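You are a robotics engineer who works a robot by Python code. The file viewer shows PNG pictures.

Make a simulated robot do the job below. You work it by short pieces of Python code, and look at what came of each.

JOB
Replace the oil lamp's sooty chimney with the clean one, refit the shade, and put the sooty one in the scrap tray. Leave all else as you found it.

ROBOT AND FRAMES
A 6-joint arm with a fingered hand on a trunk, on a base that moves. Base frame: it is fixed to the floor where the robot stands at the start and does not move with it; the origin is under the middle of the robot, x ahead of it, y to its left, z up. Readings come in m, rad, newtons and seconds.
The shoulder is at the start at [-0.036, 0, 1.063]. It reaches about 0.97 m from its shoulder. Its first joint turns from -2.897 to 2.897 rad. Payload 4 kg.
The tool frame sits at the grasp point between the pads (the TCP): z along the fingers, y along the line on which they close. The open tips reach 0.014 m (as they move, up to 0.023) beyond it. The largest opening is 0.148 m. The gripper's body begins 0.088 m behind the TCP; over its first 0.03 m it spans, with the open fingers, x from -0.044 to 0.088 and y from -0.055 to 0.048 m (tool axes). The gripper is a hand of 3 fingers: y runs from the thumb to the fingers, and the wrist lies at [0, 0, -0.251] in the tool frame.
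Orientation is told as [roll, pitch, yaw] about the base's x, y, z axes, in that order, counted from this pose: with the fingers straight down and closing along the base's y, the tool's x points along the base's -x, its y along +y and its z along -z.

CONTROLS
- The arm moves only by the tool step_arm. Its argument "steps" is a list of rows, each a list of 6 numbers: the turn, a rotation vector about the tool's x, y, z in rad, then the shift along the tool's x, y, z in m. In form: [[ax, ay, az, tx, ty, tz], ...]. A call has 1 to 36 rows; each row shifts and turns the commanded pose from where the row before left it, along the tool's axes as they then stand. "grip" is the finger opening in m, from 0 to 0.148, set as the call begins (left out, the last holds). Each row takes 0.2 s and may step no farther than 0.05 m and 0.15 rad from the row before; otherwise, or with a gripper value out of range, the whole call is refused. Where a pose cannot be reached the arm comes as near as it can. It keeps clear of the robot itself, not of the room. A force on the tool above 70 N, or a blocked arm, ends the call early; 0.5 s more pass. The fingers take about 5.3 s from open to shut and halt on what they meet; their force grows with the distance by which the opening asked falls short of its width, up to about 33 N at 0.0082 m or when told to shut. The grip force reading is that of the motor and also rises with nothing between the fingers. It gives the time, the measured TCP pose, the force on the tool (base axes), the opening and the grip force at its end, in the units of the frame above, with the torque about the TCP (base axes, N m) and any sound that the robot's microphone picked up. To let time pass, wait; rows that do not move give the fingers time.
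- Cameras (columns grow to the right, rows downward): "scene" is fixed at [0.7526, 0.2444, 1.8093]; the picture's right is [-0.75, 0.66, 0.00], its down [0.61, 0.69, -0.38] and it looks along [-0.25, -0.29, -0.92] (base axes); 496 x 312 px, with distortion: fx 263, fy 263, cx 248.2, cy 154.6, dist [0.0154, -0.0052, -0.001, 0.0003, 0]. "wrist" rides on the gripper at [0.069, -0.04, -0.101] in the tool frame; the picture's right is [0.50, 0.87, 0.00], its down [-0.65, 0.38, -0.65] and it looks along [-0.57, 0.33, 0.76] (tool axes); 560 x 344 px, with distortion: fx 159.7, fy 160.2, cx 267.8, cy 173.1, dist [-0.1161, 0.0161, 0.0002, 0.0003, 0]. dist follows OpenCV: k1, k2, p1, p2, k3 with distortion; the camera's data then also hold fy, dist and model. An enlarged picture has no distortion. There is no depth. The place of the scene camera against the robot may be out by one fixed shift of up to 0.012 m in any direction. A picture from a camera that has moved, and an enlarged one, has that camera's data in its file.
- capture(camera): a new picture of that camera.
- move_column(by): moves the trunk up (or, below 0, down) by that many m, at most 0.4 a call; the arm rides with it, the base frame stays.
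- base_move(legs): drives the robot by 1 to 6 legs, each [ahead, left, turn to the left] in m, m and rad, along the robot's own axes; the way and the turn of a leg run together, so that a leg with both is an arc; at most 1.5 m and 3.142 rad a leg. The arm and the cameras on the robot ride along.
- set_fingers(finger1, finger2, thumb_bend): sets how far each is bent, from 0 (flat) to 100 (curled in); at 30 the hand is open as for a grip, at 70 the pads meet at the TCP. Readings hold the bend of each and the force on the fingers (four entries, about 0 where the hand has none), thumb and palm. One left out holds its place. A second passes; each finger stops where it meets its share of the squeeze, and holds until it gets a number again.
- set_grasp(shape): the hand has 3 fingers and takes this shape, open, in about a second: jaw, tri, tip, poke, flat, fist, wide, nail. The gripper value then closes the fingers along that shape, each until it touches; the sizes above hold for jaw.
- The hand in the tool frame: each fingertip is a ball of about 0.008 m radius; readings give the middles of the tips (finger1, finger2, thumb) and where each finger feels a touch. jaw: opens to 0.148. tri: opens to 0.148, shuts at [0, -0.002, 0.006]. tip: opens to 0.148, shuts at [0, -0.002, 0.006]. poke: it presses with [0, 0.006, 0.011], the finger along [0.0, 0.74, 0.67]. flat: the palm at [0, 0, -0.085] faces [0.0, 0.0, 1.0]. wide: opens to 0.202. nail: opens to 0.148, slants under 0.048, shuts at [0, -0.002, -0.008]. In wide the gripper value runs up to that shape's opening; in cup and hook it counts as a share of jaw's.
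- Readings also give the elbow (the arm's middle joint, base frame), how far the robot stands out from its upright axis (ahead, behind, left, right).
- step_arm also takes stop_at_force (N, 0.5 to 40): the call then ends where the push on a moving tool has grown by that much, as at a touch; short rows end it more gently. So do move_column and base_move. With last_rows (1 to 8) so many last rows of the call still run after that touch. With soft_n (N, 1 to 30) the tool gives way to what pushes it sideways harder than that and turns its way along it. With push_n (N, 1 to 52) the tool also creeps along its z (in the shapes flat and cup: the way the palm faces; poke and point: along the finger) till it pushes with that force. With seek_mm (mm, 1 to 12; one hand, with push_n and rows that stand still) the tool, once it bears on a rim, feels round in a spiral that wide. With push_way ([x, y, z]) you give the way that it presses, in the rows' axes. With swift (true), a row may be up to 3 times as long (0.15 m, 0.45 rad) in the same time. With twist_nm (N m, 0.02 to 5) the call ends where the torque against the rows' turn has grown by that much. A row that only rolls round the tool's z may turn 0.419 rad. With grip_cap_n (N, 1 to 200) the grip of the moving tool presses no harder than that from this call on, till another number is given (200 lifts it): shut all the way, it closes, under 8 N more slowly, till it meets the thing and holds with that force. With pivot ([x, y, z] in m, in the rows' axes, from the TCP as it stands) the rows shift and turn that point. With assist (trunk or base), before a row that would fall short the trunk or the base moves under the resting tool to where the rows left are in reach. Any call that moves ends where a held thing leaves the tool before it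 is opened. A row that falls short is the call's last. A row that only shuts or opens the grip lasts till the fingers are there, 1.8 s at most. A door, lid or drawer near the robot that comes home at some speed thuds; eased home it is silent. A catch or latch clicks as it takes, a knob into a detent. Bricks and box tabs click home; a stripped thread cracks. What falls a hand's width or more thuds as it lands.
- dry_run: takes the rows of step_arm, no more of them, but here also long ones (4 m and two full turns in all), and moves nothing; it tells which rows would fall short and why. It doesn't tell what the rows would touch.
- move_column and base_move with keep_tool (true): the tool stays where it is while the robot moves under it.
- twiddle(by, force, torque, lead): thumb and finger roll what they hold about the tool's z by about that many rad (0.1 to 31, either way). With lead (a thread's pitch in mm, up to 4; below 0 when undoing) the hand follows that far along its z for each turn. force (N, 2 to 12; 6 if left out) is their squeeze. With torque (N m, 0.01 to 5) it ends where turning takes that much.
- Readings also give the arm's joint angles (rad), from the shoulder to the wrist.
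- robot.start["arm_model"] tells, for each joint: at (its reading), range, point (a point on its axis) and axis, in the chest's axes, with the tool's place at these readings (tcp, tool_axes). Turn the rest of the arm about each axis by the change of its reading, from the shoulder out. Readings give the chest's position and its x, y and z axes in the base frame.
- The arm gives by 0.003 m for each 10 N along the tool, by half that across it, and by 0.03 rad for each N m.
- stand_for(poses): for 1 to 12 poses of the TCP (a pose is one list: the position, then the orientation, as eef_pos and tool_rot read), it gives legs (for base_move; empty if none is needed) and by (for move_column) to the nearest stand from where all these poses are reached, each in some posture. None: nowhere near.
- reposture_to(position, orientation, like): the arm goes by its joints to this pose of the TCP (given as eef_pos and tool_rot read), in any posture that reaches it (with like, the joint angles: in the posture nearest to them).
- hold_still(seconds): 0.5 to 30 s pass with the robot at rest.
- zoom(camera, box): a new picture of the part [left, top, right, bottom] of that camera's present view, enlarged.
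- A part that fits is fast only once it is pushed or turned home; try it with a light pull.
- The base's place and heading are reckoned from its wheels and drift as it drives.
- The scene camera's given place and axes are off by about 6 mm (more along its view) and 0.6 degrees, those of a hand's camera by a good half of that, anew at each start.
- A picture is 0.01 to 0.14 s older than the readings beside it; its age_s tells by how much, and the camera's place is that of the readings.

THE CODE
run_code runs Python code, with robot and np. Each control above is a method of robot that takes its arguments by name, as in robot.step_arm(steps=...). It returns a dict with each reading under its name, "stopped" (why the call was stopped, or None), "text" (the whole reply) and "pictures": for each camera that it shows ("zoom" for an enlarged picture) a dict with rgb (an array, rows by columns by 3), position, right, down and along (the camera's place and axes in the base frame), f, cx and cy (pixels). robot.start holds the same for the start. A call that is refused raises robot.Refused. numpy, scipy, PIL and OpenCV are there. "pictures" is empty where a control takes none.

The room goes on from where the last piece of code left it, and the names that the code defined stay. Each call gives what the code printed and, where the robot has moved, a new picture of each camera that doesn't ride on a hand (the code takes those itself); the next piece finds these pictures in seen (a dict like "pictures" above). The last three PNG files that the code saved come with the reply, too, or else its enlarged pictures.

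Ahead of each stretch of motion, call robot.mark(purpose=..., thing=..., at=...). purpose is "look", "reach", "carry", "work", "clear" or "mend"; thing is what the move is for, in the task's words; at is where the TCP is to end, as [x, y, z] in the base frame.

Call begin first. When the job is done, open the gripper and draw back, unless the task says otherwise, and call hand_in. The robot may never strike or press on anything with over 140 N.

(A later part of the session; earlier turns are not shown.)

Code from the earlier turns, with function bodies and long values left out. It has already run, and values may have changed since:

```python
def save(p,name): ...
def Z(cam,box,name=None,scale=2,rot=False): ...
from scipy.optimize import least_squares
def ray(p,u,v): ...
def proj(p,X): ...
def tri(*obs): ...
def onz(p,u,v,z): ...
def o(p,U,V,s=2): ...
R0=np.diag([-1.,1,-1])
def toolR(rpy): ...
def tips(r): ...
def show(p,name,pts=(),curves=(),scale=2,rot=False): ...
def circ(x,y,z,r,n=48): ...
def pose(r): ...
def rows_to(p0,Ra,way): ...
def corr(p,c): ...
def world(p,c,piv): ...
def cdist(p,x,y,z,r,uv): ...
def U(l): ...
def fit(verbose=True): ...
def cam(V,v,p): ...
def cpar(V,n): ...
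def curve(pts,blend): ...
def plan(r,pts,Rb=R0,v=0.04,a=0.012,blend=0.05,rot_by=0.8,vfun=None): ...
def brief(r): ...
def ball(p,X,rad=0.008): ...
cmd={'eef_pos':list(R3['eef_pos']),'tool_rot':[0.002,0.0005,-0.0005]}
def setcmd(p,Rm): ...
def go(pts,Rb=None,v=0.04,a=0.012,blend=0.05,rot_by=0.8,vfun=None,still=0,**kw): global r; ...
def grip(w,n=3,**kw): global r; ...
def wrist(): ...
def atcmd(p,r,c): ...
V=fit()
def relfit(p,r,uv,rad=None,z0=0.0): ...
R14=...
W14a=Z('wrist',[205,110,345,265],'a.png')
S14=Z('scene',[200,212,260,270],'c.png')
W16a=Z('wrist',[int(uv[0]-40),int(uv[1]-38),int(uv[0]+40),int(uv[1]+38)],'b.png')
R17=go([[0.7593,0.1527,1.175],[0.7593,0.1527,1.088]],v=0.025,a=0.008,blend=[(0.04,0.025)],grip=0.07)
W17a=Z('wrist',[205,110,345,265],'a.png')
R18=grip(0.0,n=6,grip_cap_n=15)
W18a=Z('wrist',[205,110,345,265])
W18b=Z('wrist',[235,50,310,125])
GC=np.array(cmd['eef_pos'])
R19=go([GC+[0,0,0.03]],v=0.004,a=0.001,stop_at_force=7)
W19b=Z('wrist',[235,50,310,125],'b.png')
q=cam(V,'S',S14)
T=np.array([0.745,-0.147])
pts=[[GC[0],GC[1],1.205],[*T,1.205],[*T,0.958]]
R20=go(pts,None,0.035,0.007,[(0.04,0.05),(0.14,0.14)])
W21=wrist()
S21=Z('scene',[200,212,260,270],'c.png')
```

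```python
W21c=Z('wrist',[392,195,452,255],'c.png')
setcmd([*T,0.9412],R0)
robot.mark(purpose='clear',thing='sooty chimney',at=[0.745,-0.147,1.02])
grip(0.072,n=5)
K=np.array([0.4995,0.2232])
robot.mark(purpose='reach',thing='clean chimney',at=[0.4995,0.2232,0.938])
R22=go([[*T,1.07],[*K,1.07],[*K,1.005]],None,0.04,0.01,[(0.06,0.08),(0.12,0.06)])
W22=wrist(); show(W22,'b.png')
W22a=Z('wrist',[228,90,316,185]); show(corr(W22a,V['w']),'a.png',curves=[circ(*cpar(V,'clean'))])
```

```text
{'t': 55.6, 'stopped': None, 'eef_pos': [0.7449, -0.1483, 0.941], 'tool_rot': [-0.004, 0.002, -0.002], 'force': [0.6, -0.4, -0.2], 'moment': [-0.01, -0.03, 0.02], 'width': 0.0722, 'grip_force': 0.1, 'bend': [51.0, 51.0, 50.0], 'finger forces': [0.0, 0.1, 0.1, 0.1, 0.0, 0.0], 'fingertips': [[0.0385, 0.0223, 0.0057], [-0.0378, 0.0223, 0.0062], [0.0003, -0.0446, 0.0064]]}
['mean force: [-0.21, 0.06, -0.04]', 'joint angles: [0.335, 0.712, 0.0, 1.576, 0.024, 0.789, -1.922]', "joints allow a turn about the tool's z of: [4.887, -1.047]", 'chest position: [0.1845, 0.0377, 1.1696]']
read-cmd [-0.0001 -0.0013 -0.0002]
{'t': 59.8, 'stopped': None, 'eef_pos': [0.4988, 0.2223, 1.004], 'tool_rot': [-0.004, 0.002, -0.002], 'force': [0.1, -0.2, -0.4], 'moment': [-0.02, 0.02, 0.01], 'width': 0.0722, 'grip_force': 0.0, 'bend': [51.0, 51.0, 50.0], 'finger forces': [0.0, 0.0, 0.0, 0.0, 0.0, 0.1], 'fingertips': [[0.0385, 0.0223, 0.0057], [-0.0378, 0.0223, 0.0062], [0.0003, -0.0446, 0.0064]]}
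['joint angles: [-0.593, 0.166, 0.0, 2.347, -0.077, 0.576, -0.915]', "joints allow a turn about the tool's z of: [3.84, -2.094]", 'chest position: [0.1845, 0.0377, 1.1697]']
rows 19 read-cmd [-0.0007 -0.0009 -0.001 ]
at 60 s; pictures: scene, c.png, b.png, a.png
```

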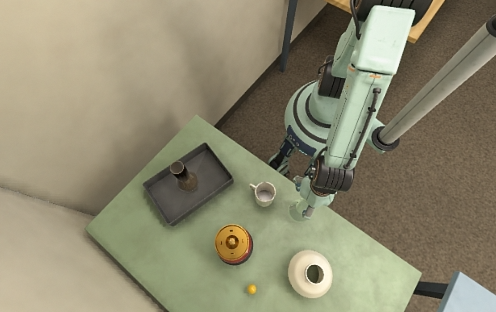

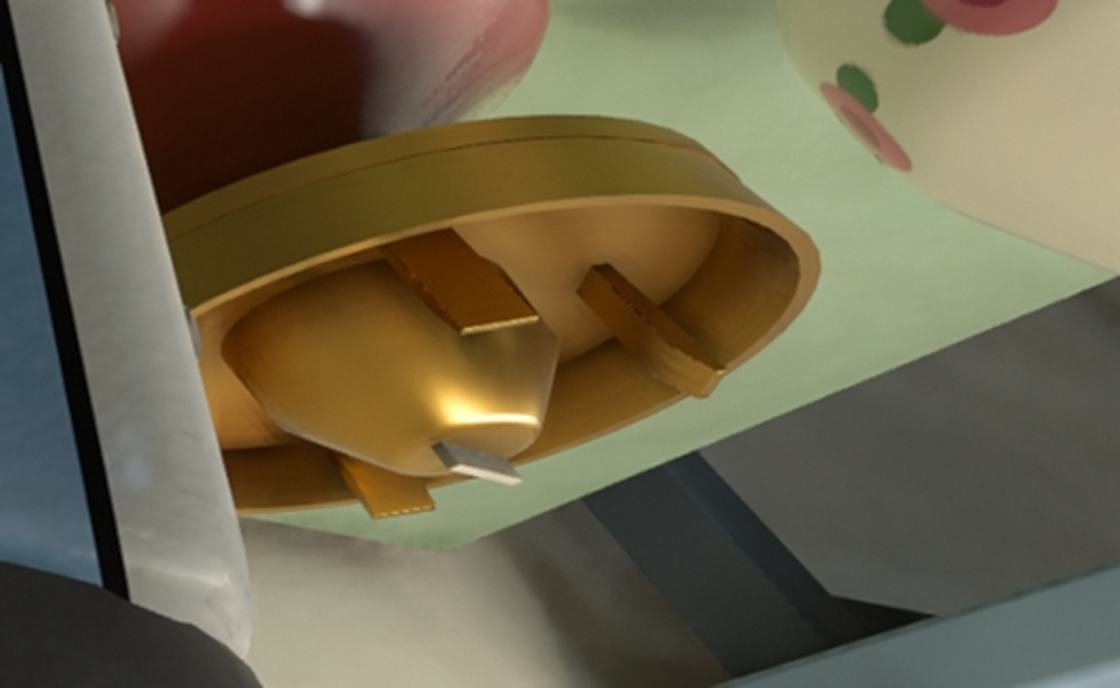

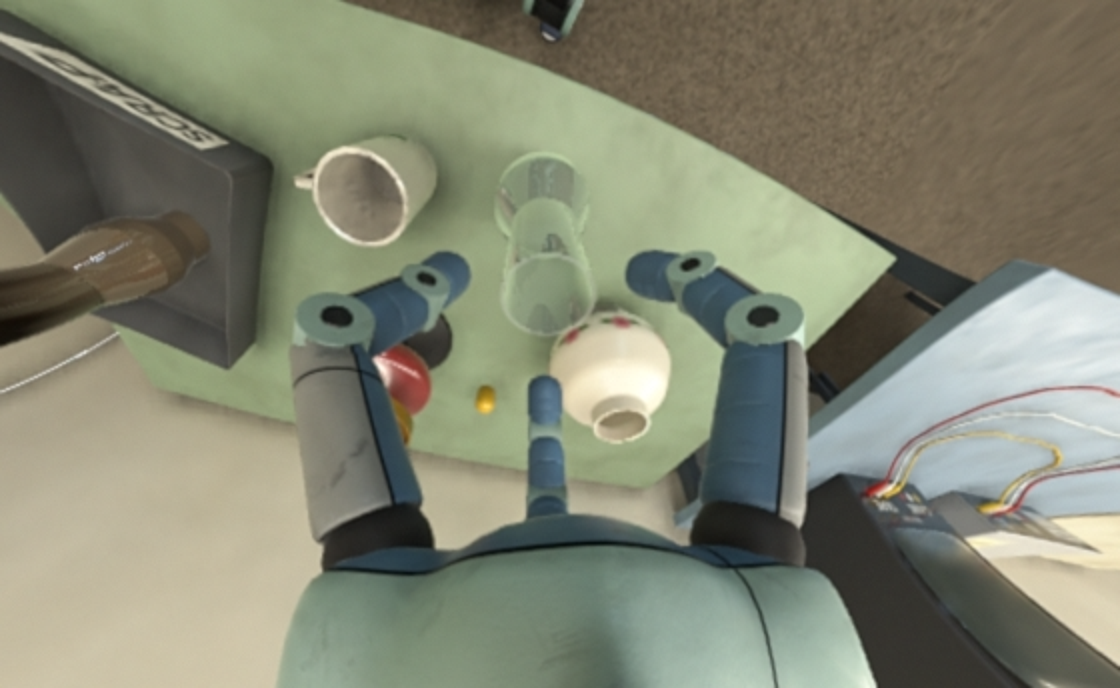

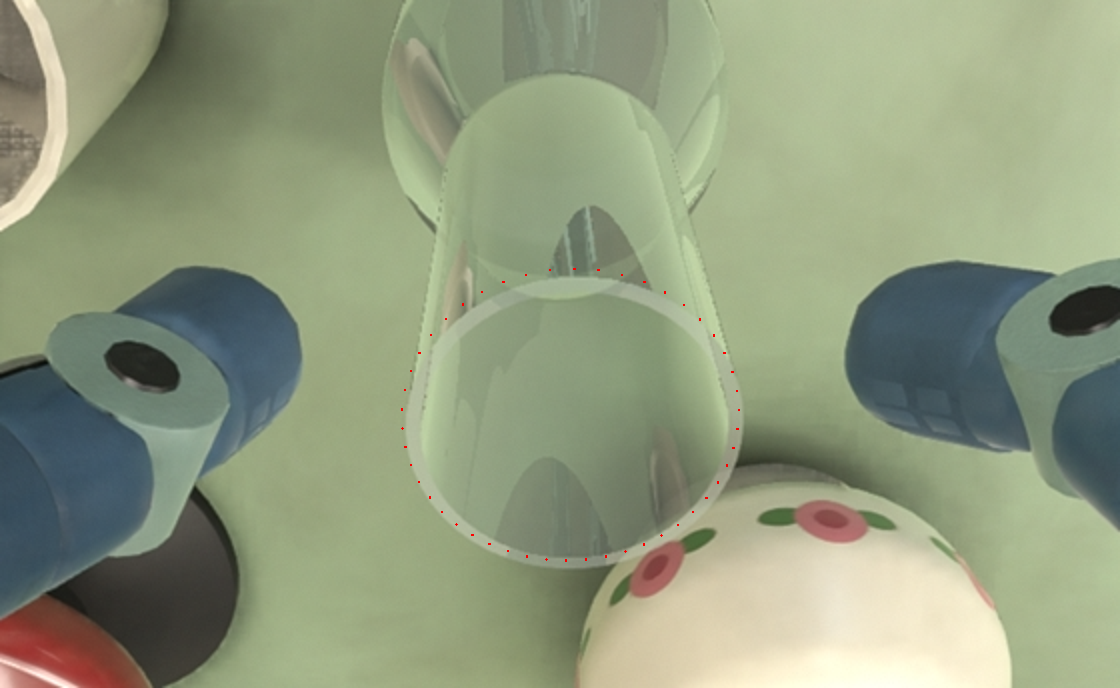

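```python
d,f=relfit(W22a,R22,[(405,425),(575,275),(745,420),(570,570)],0.0239,-0.03); print(d,f)
tgt=np.array(cmd['eef_pos'])+d-[0.0004,0.0003,0.0334]; print(tgt)
R23=go([[tgt[0],tgt[1],0.99],tgt],v=0.018,a=0.007,blend=0.005)
W23a=Z('wrist',[205,110,345,265],'a.png');W23b=Z('wrist',[235,50,310,125],'b.png')
```

```text
[ 0.0024  0.0031 -0.032 ] [-0.3  0.3 -0.2  0.3]
[0.5015 0.226  0.9396]
{'t': 61.6, 'stopped': None, 'eef_pos': [0.5009, 0.2269, 0.9374], 'tool_rot': [-0.004, 0.002, -0.004], 'force': [-0.1, 0.9, -0.2], 'moment': [0.0, 0.0, 0.0], 'width': 0.0722, 'grip_force': 0.1, 'bend': [51.0, 51.0, 50.0], 'finger forces': [0.0, 0.1, 0.1, 0.0, 0.1, 0.1], 'fingertips': [[0.0385, 0.0223, 0.0057], [-0.0378, 0.0223, 0.0062], [0.0003, -0.0446, 0.0064]]}
['joint angles: [-0.588, 0.349, 0.0, 2.365, -0.112, 0.377, -0.878]', "joints allow a turn about the tool's z of: [3.84, -2.094]", 'chest position: [0.1845, 0.0377, 1.1696]']
rows 7 read-cmd [-0.0006  0.0009 -0.0022]
at 62 s; pictures: scene, a.png, b.png
```

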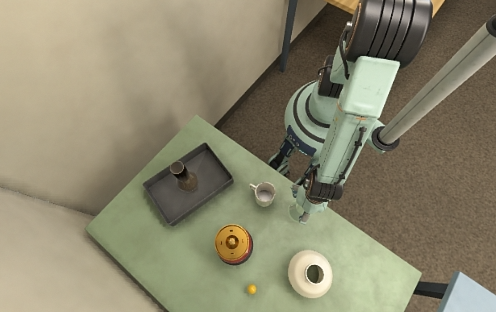

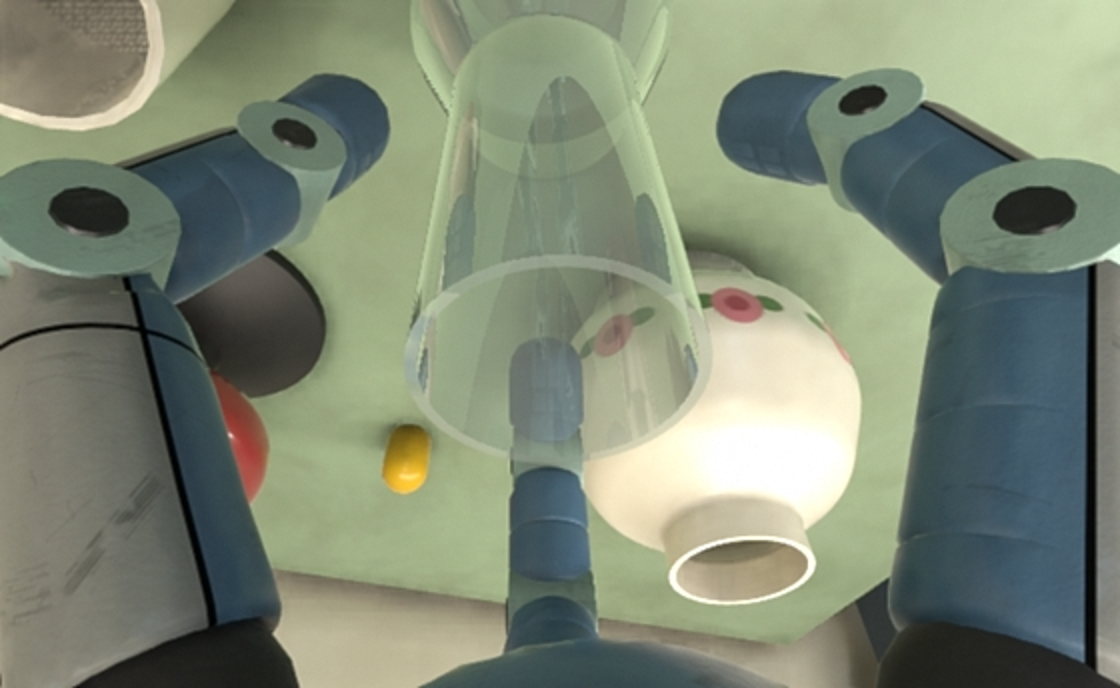

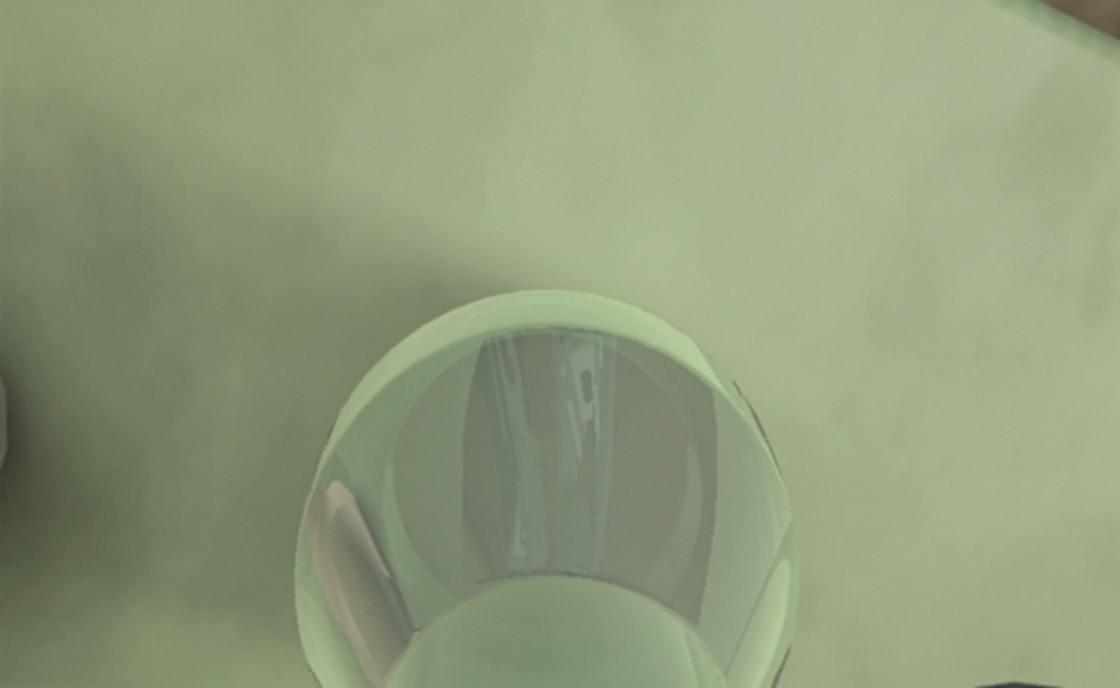

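```python
d,f=relfit(W23a,R23,[(404,360),(560,254),(712,355),(555,465)],0.0239,0.03); print(d,f)
tgt=np.array(cmd['eef_pos'])+d-[0.0004,0.0003,0.0334]; print(tgt)
R24=go([tgt],grip=0.0,grip_cap_n=15,still=7)
W24a=Z('wrist',[205,110,345,265],'a.png');W24b=Z('wrist',[235,50,310,125],'b.png'); show(W18b,'c.png')
```

```text
[ 0.0007 -0.0016  0.0351] [-0.5  0.6 -0.5  0.8]
[0.5018 0.2241 0.9413]
{'t': 63.6, 'stopped': None, 'eef_pos': [0.5007, 0.2241, 0.9389], 'tool_rot': [-0.004, 0.002, -0.002], 'force': [0.2, 0.0, 0.1], 'moment': [0.04, 0.0, 0.01], 'width': 0.0426, 'grip_force': 15.0, 'bend': [59.0, 59.0, 59.0], 'finger forces': [13.5, 12.8, 0.0, 0.0, 13.4, 0.0], 'fingertips': [[0.0237, 0.0141, 0.0057], [-0.0237, 0.0138, 0.0042], [-0.0002, -0.0281, 0.0045]]}
['mean force: [-0.26, 0.05, 0.16]', 'touch: [[0.0206, 0.0112, 0.0048], [-0.0201, 0.0128, 0.0049], [-0.0017, -0.0231, 0.0049]]', 'joint angles: [-0.585, 0.342, 0.0, 2.37, -0.112, 0.379, -0.883]', "joints allow a turn about the tool's z of: [3.84, -2.094]", 'chest position: [0.1846, 0.0377, 1.1696]']
rows 8 read-cmd [-0.0011 -0.     -0.0024]
at 64 s; pictures: scene, a.png, b.png, c.png
```

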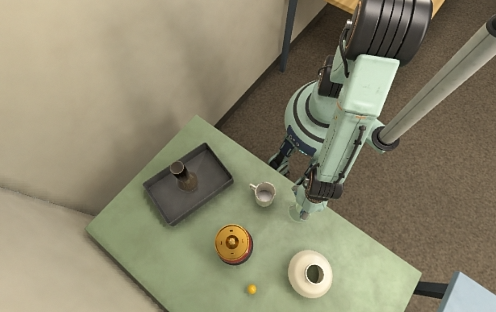

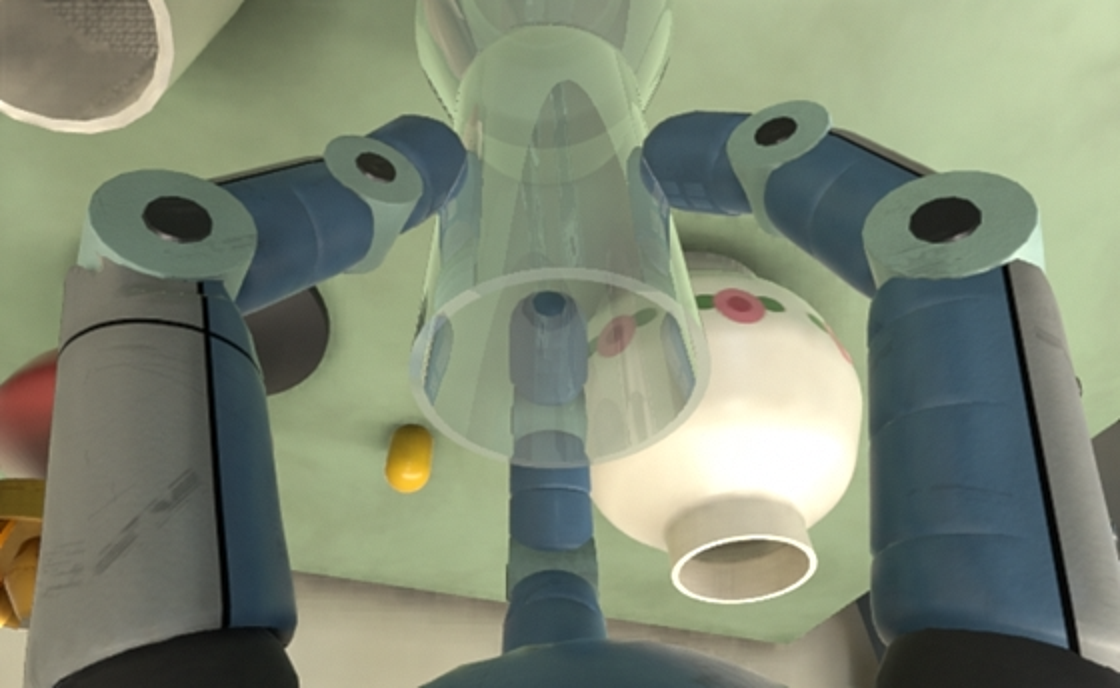

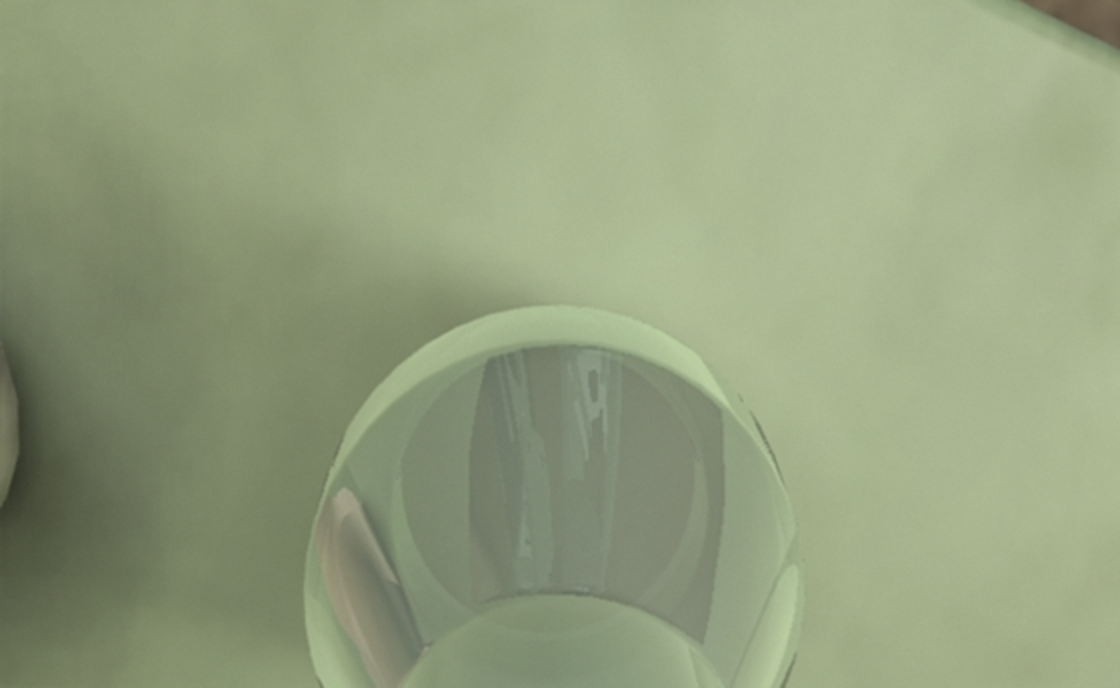

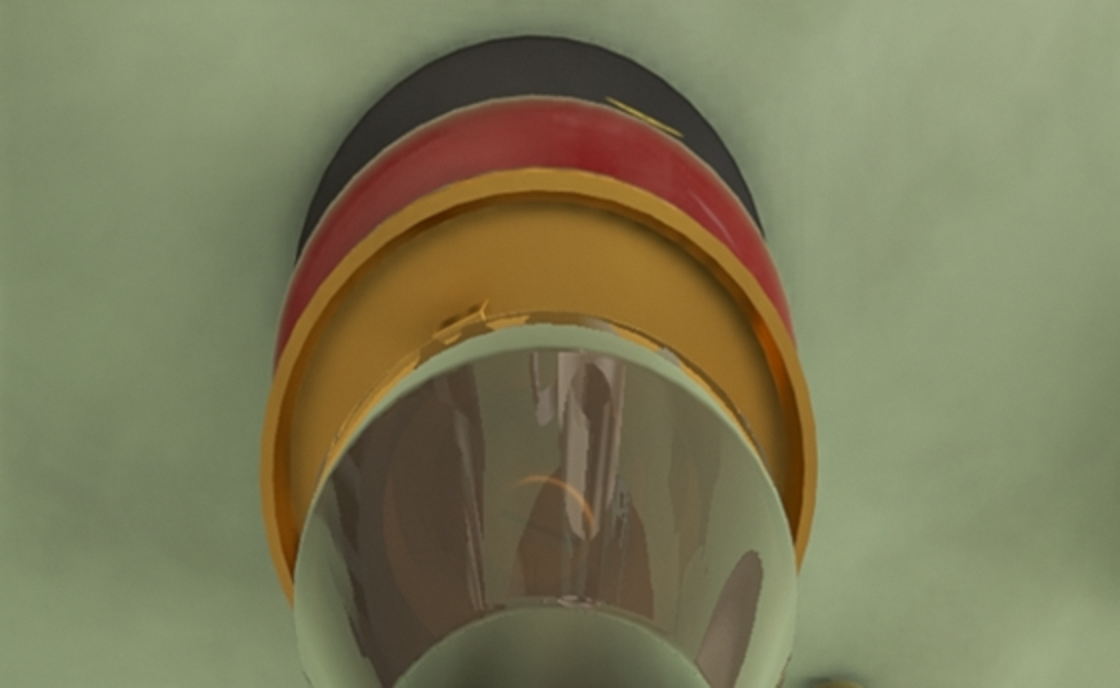

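```python
robot.mark(purpose='carry',thing='clean chimney',at=[0.7605,0.152,1.089])
cmd['eef_pos'][2]-=0.0015; cmd['eef_pos'][0]-=0.0005
A=np.array([0.7607,0.1517])
R25=go([[*cmd['eef_pos'][:2],1.175],[*A,1.175],[*A,1.128]],None,0.03,0.006,[(0.15,0.11),(0.07,0.04)])
W25a=Z('wrist',[205,110,345,265],'a.png');W25b=Z('wrist',[235,50,310,125],'b.png'); S25=Z('scene',[200,212,260,270],'c.png')
```

```text
{'t': 68.4, 'stopped': None, 'eef_pos': [0.7622, 0.1495, 1.1277], 'tool_rot': [-0.004, 0.002, -0.002], 'force': [-0.2, 0.6, -0.4], 'moment': [-0.01, -0.02, -0.03], 'width': 0.0426, 'grip_force': 15.0, 'bend': [59.0, 60.0, 59.0], 'finger forces': [14.1, 12.0, 0.0, 0.1, 13.6, 0.0], 'fingertips': [[0.0248, 0.0136, 0.0045], [-0.0239, 0.0148, 0.0052], [-0.0002, -0.0281, 0.0045]]}
['touch: [[0.0223, 0.0106, 0.0045], [-0.0186, 0.013, 0.0048], [-0.001, -0.0231, 0.0049]]', 'joint angles: [-0.213, 0.468, 0.0, 1.414, -0.021, 1.197, -1.349]', "joints allow a turn about the tool's z of: [4.363, -1.571]", 'chest position: [0.1846, 0.0377, 1.1697]']
rows 22 read-cmd [ 0.0015 -0.0022 -0.0003]
at 68 s; pictures: scene, a.png, b.png, c.png
```

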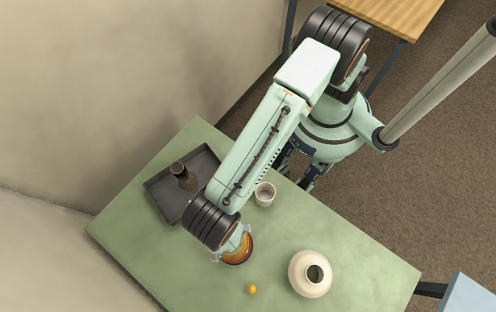

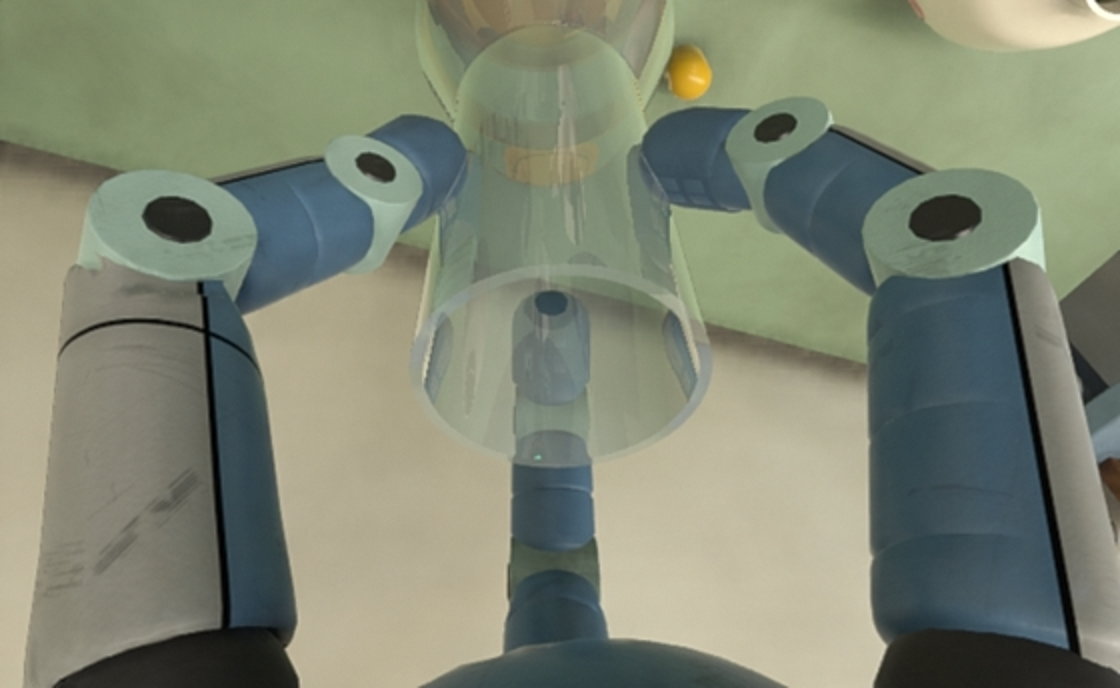

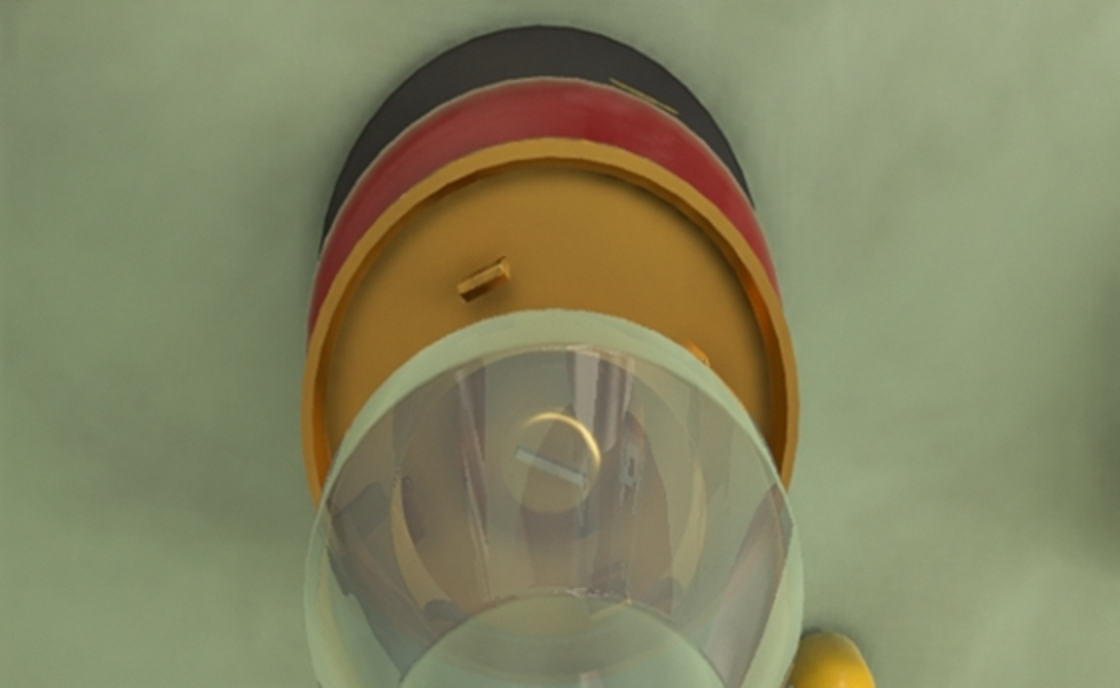

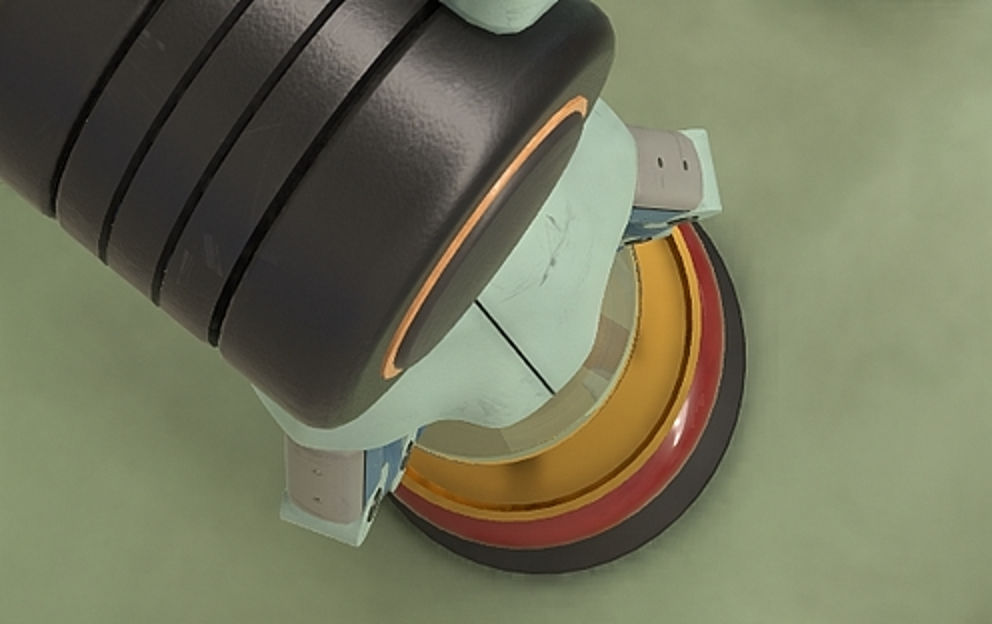

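```python
def xyfit(p,r,uv,dz):
    q=corr(p,V['w']); p0=np.array(r['eef_pos'])
    s=least_squares(lambda x:cdist(q,p0[0]+x[0],p0[1]+x[1],p0[2]+dz,x[2],U(uv)),[0,0,0.04],x_scale=0.001)
    return s.x.round(4)
for n,p,rr,ring,bul in [('sooty seated',W18b,R18,[(260,478),(540,168),(818,470)],[(294,595),(545,311),(798,590)]),
                        ('sooty lifted',W19b,R19,[(285,432),(540,148),(794,425)],[(295,595),(545,310),(798,590)]),
                        ('clean',W25b,R25,[(302,410),(552,138),(801,405)],[(304,595),(554,308),(804,590)])]:
    a=xyfit(p,rr,ring,0.9215-rr['eef_pos'][2]); b=xyfit(p,rr,bul,-0.120); print(n,a,b,'bulge-ring',(b-a)[:2])
print(xyfit(W18a,R18,[(398,378),(555,277),(709,375),(550,481)],0.034),xyfit(W25a,R25,[(410,368),(562,264),(714,362),(558,467)],0.033))
q=cam(V,'S',S21)
pr=np.array([onz(q,*U(uv)[0],0.932) for uv in [(506,191),(628,307),(520,441),(393,329)]]); print(pr,pr.mean(0),np.linalg.norm((pr-pr.mean(0))[:,:2],axis=1))
```

```text
sooty seated [ 0.0008 -0.0007  0.0549] [0.0014 0.0007 0.043 ] bulge-ring [0.0006 0.0014]
sooty lifted [ 0.0014 -0.001   0.0549] [0.0027 0.0004 0.0433] bulge-ring [0.0013 0.0014]
clean [-0.0019  0.0024  0.055 ] [0.0006 0.0029 0.0431] bulge-ring [0.0025 0.0005]
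[0.0018 0.0011 0.024 ] [0.0019 0.0038 0.0242]
[[0.7389 0.123  0.932 ]
 [0.7329 0.1723 0.932 ]
 [0.7807 0.1799 0.932 ]
 [0.7891 0.1314 0.932 ]] [0.7604  0.15165 0.932  ] [0.03582    0.03439001 0.03478725 0.03512481]
at 68 s; pictures: none, as the robot has not moved
```

```python
A2=A+[-0.0013,0.0004]
R26=go([[*A2,1.12],[*A2,1.08]],None,0.003,0.002,0.003,stop_at_force=4)
W26a=Z('wrist',[205,110,345,265],'a.png');W26b=Z('wrist',[235,50,310,125],'b.png')
```

```text
{'t': 72.2, 'stopped': "stopped in row 16: the force on the tool changed by as much as was asked; the commanded pose now lies on the row's line, as far along as the tool got", 'eef_pos': [0.7608, 0.1514, 1.0892], 'tool_rot': [-0.004, 0.002, -0.002], 'force': [-0.3, 0.4, 0.6], 'moment': [-0.04, 0.0, 0.02], 'width': 0.0428, 'grip_force': 15.2, 'bend': [59.0, 60.0, 59.0], 'finger forces': [13.7, 12.7, 0.0, 0.0, 13.8, 0.0], 'fingertips': [[0.0248, 0.0136, 0.0045], [-0.0236, 0.0138, 0.0049], [-0.0002, -0.0281, 0.0045]]}
['touch: [[0.0209, 0.0108, 0.0047], [-0.0192, 0.0121, 0.0046], [-0.0003, -0.0231, 0.0053]]', 'joint angles: [-0.215, 0.499, 0.0, 1.477, -0.021, 1.101, -1.347]', "joints allow a turn about the tool's z of: [4.363, -1.571]", 'chest position: [0.1844, 0.0377, 1.1696]', "stopped in row 16: the force on the tool changed by as much as was asked; the commanded pose now lies on the row's line, as far along as the tool got"]
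rows 18 read-cmd [0. 0. 0.]
at 72 s; pictures: scene, a.png, b.png
```

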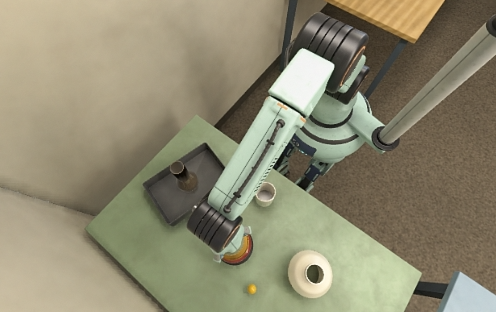

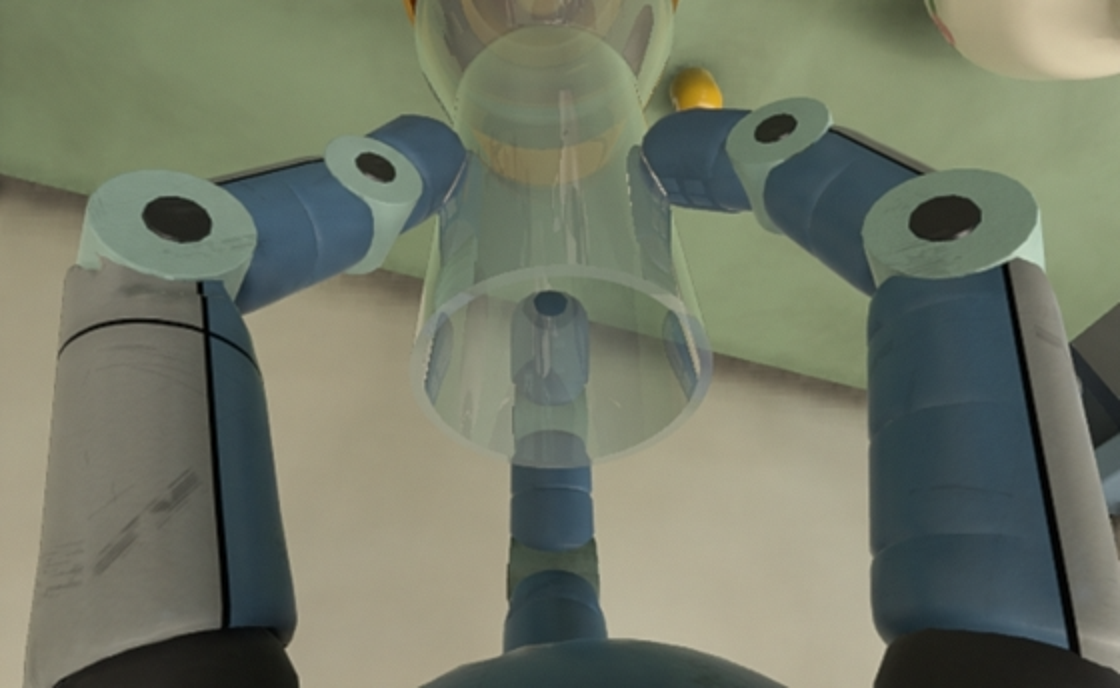

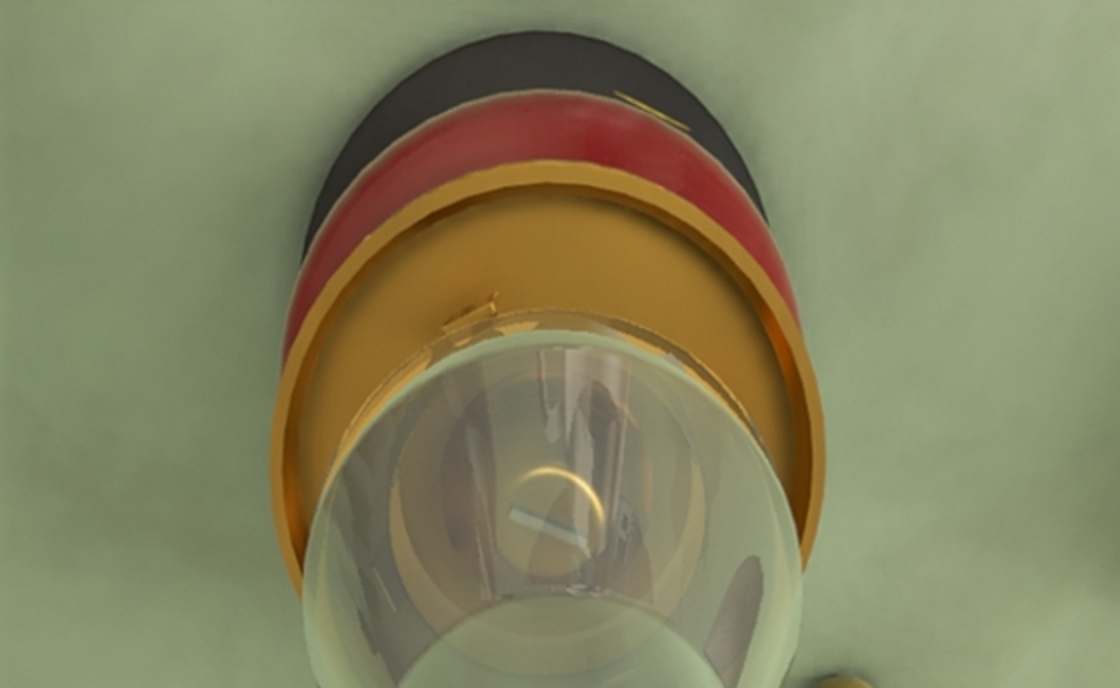

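```python
setcmd([0.7606,0.1510,1.0892],R0)
robot.mark(purpose='clear',thing='clean chimney',at=[0.7606,0.151,1.17])
R27=grip(0.08,n=5)
W27a=Z('wrist',[205,110,345,265],'c.png')
robot.mark(purpose='reach',thing='shade',at=[0.6258,0.3948,0.905])
R28=go([[0.7606,0.151,1.21],[0.6258,0.3948,1.17],[0.6258,0.3948,0.945]],None,0.04,0.01,[(0.06,0.07),(0.15,0.17)])
W28a=Z('wrist',[205,90,345,245],'a.png'); S28=Z('scene',[200,212,260,270],'b.png')
```

```text
{'t': 74.2, 'stopped': None, 'eef_pos': [0.7608, 0.1513, 1.089], 'tool_rot': [-0.004, 0.002, -0.002], 'force': [0.5, 0.0, 0.0], 'moment': [-0.01, -0.06, -0.02], 'width': 0.0796, 'grip_force': 0.1, 'bend': [49.0, 49.0, 48.0], 'finger forces': [0.0, 0.0, 0.0, 0.0, 0.0, 0.0], 'fingertips': [[0.0407, 0.0226, 0.0065], [-0.0409, 0.0237, 0.0065], [0.0002, -0.048, 0.0061]]}
['mean force: [0.14, 0.0, 0.19]', 'joint angles: [-0.215, 0.499, 0.0, 1.477, -0.021, 1.1, -1.347]', "joints allow a turn about the tool's z of: [4.363, -1.571]", 'chest position: [0.1845, 0.0377, 1.1696]']
read-cmd [ 0.0002  0.0003 -0.0002]
{'t': 78.3, 'stopped': None, 'eef_pos': [0.6244, 0.3936, 0.9437], 'tool_rot': [-0.004, 0.002, -0.002], 'force': [-0.1, 0.7, 0.9], 'moment': [0.0, -0.01, 0.03], 'width': 0.0796, 'grip_force': 0.1, 'bend': [49.0, 49.0, 48.0], 'finger forces': [0.0, 0.0, 0.0, 0.1, 0.0, 0.1], 'fingertips': [[0.0407, 0.0226, 0.0065], [-0.0422, 0.0237, 0.0063], [0.0002, -0.048, 0.0061]]}
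['joint angles: [-0.723, 0.684, 0.0, 1.649, -0.07, 0.761, -0.798]', "joints allow a turn about the tool's z of: [3.665, -2.094]", 'chest position: [0.1845, 0.0377, 1.1697]']
rows 18 read-cmd [-0.0014 -0.0012 -0.0013]
at 78 s; pictures: scene, c.png, a.png, b.png
```

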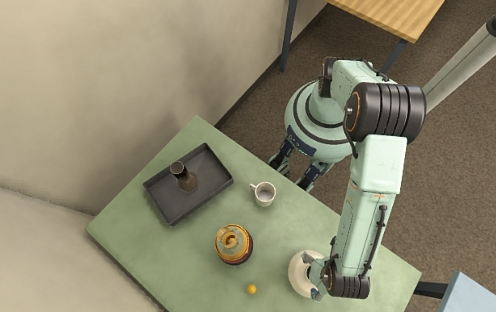

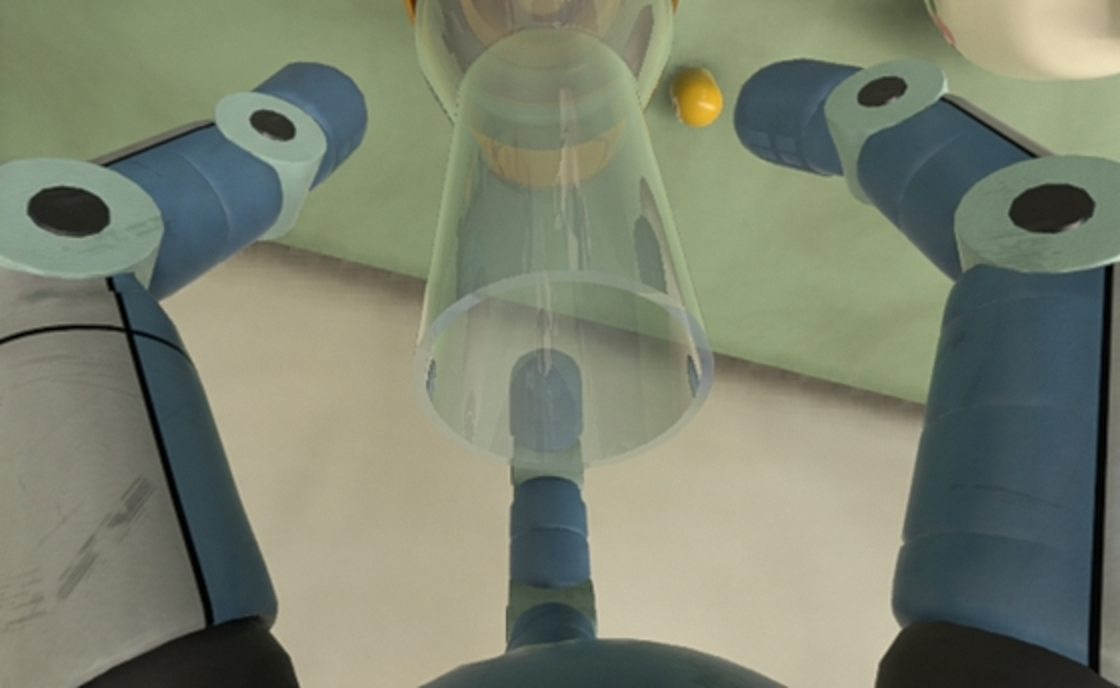

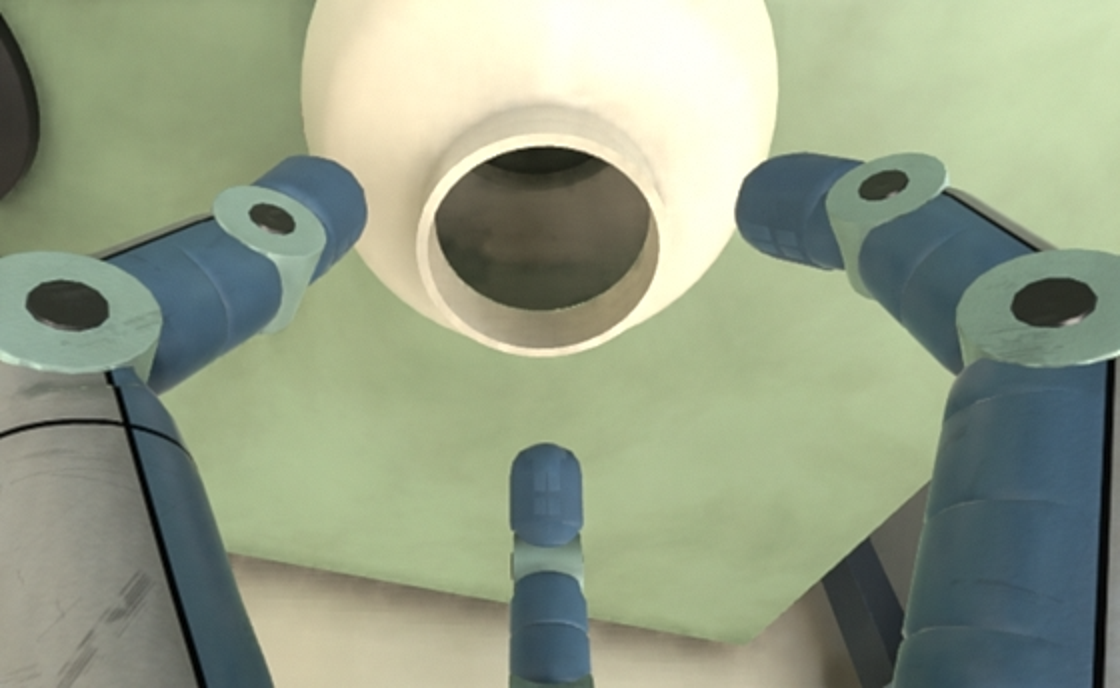

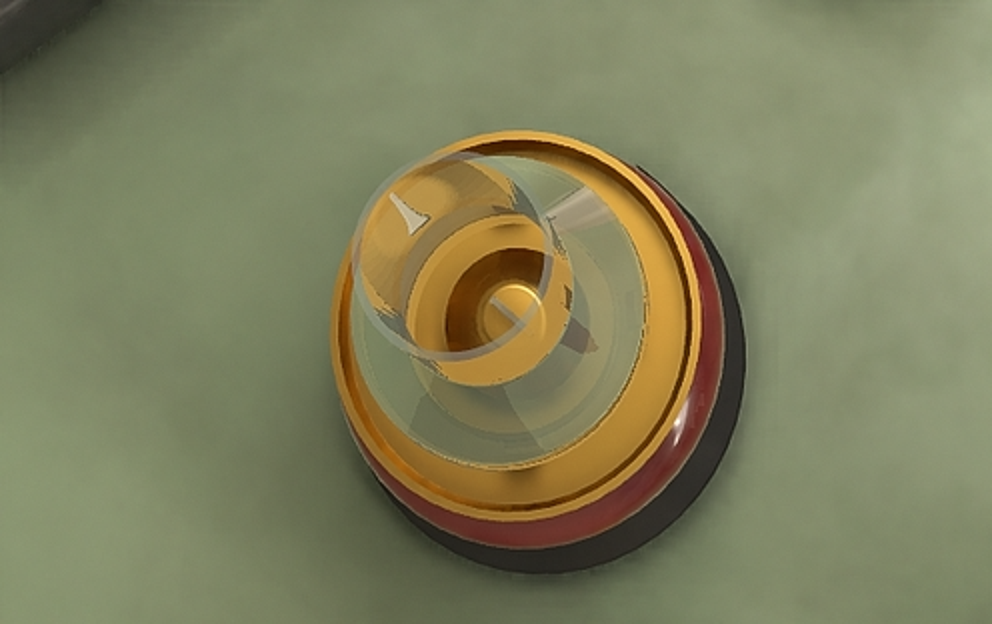

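```python
ref,f=relfit(W14a,R14,[(394,248),(552,126),(707,246),(548,369)],0.0296,0.0); print(ref,f)
d,f=relfit(W28a,R28,[(416,245),(546,133),(673,243),(542,357)],0.0296,-0.03); print(d,f)
tgt=np.array(cmd['eef_pos'])+d-ref; print(tgt)
assert abs(tgt[2]-0.906)<0.003
go([tgt],v=0.015,a=0.006)
R29=grip(0.0,n=7,grip_cap_n=22)
W29a=Z('wrist',[205,110,345,265],'a.png')
```

```text
[0.0018 0.0004 0.0055] [ 0.1 -0.1  0.1 -0.2]
[ 0.0028  0.0004 -0.0318] [ 0.1 -0.1  0.1 -0.2]
[0.6268 0.3948 0.9077]
{'t': 79.6, 'stopped': None, 'eef_pos': [0.6264, 0.3957, 0.905], 'tool_rot': [-0.004, 0.003, -0.002], 'force': [-0.3, -0.1, 0.6], 'moment': [-0.01, 0.0, 0.02], 'width': 0.0796, 'grip_force': 0.1, 'bend': [49.0, 49.0, 48.0], 'finger forces': [0.0, 0.0, 0.1, 0.0, 0.1, 0.0], 'fingertips': [[0.0407, 0.0226, 0.0065], [-0.0422, 0.0237, 0.0063], [0.0002, -0.048, 0.0061]]}
['joint angles: [-0.717, 0.756, 0.0, 1.644, -0.075, 0.695, -0.796]', "joints allow a turn about the tool's z of: [3.665, -2.094]", 'chest position: [0.1846, 0.0378, 1.1696]']
rows 5 read-cmd [-0.0004  0.0009 -0.0027]
{'t': 82.4, 'stopped': None, 'eef_pos': [0.6259, 0.3953, 0.9052], 'tool_rot': [-0.003, 0.003, -0.001], 'force': [-0.8, -0.4, 0.2], 'moment': [0.1, 0.04, 0.02], 'width': 0.0537, 'grip_force': 21.8, 'bend': [56.0, 56.0, 55.0], 'finger forces': [20.1, 19.6, 0.1, 0.0, 19.6, 0.0], 'fingertips': [[0.0293, 0.0164, 0.0064], [-0.0301, 0.0175, 0.0046], [0.0001, -0.0339, 0.005]]}
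['mean force: [-0.31, -0.32, 0.11]', 'touch: [[0.025, 0.0148, 0.0081], [-0.0274, 0.0141, 0.0068], [-0.001, -0.0292, 0.0053]]', 'joint angles: [-0.717, 0.754, 0.0, 1.648, -0.072, 0.691, -0.799]', "joints allow a turn about the tool's z of: [3.665, -2.094]", 'chest position: [0.1845, 0.0377, 1.1696]']
read-cmd [-0.0009  0.0005 -0.0025]
at 82 s; pictures: scene, a.png
```

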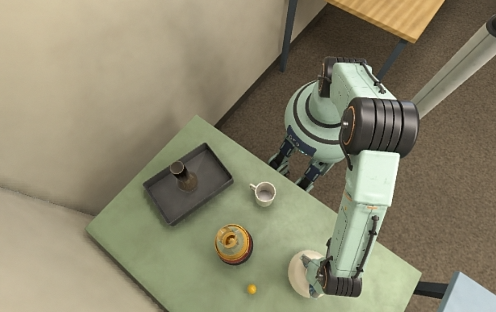

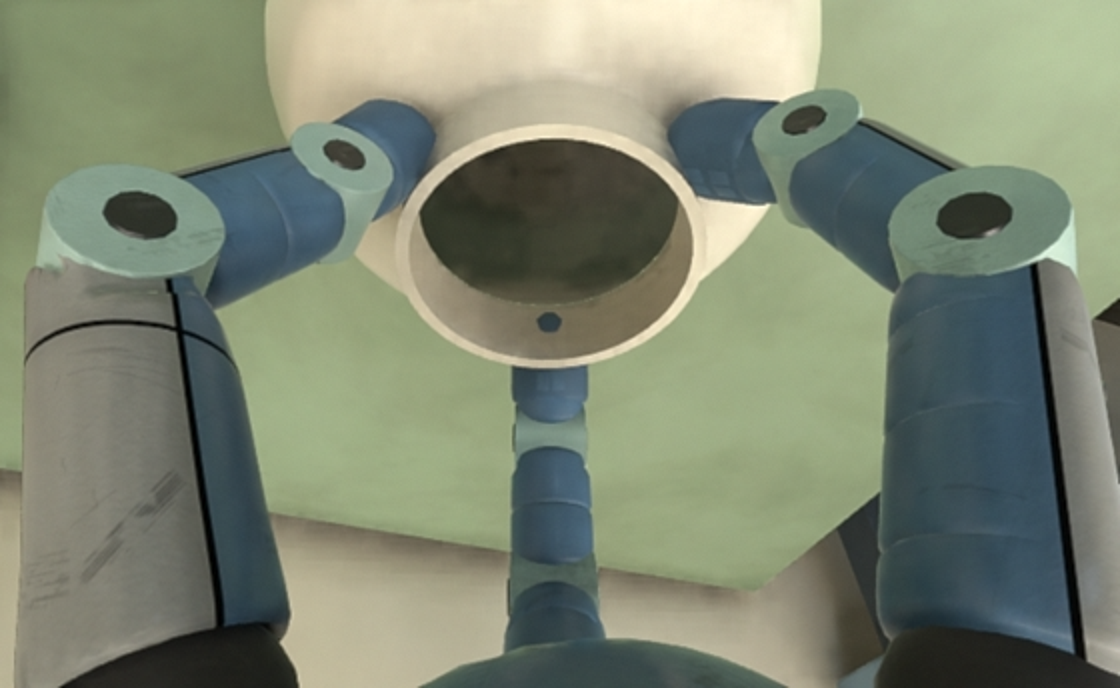

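```python
setcmd([0.6260,0.3950,0.9057],R0)
robot.mark(purpose='carry',thing='shade',at=[0.7605,0.1525,1.056])
R30=go([[0.6260,0.3950,0.945]],v=0.01,a=0.002)
W30a=Z('wrist',[205,110,345,265],'a.png')
```

```text
{'t': 84.5, 'stopped': None, 'eef_pos': [0.6258, 0.3959, 0.946], 'tool_rot': [-0.005, 0.002, -0.001], 'force': [0.5, 0.2, -3.2], 'moment': [0.02, -0.02, -0.03], 'width': 0.0536, 'grip_force': 21.6, 'bend': [56.0, 56.0, 56.0], 'finger forces': [20.7, 20.8, 0.0, 0.0, 18.9, 0.1], 'fingertips': [[0.0293, 0.0164, 0.0064], [-0.0301, 0.0175, 0.0046], [-0.0002, -0.0332, 0.0054]]}
['touch: [[0.025, 0.0147, 0.0071], [-0.0261, 0.0153, 0.0058], [-0.0014, -0.0288, 0.0053]]', 'joint angles: [-0.721, 0.682, 0.0, 1.644, -0.07, 0.77, -0.801]', "joints allow a turn about the tool's z of: [3.665, -2.094]", 'chest position: [0.1847, 0.0379, 1.1697]']
rows 9 read-cmd [-0.0002  0.0009  0.001 ]
at 85 s; pictures: scene, a.png
```

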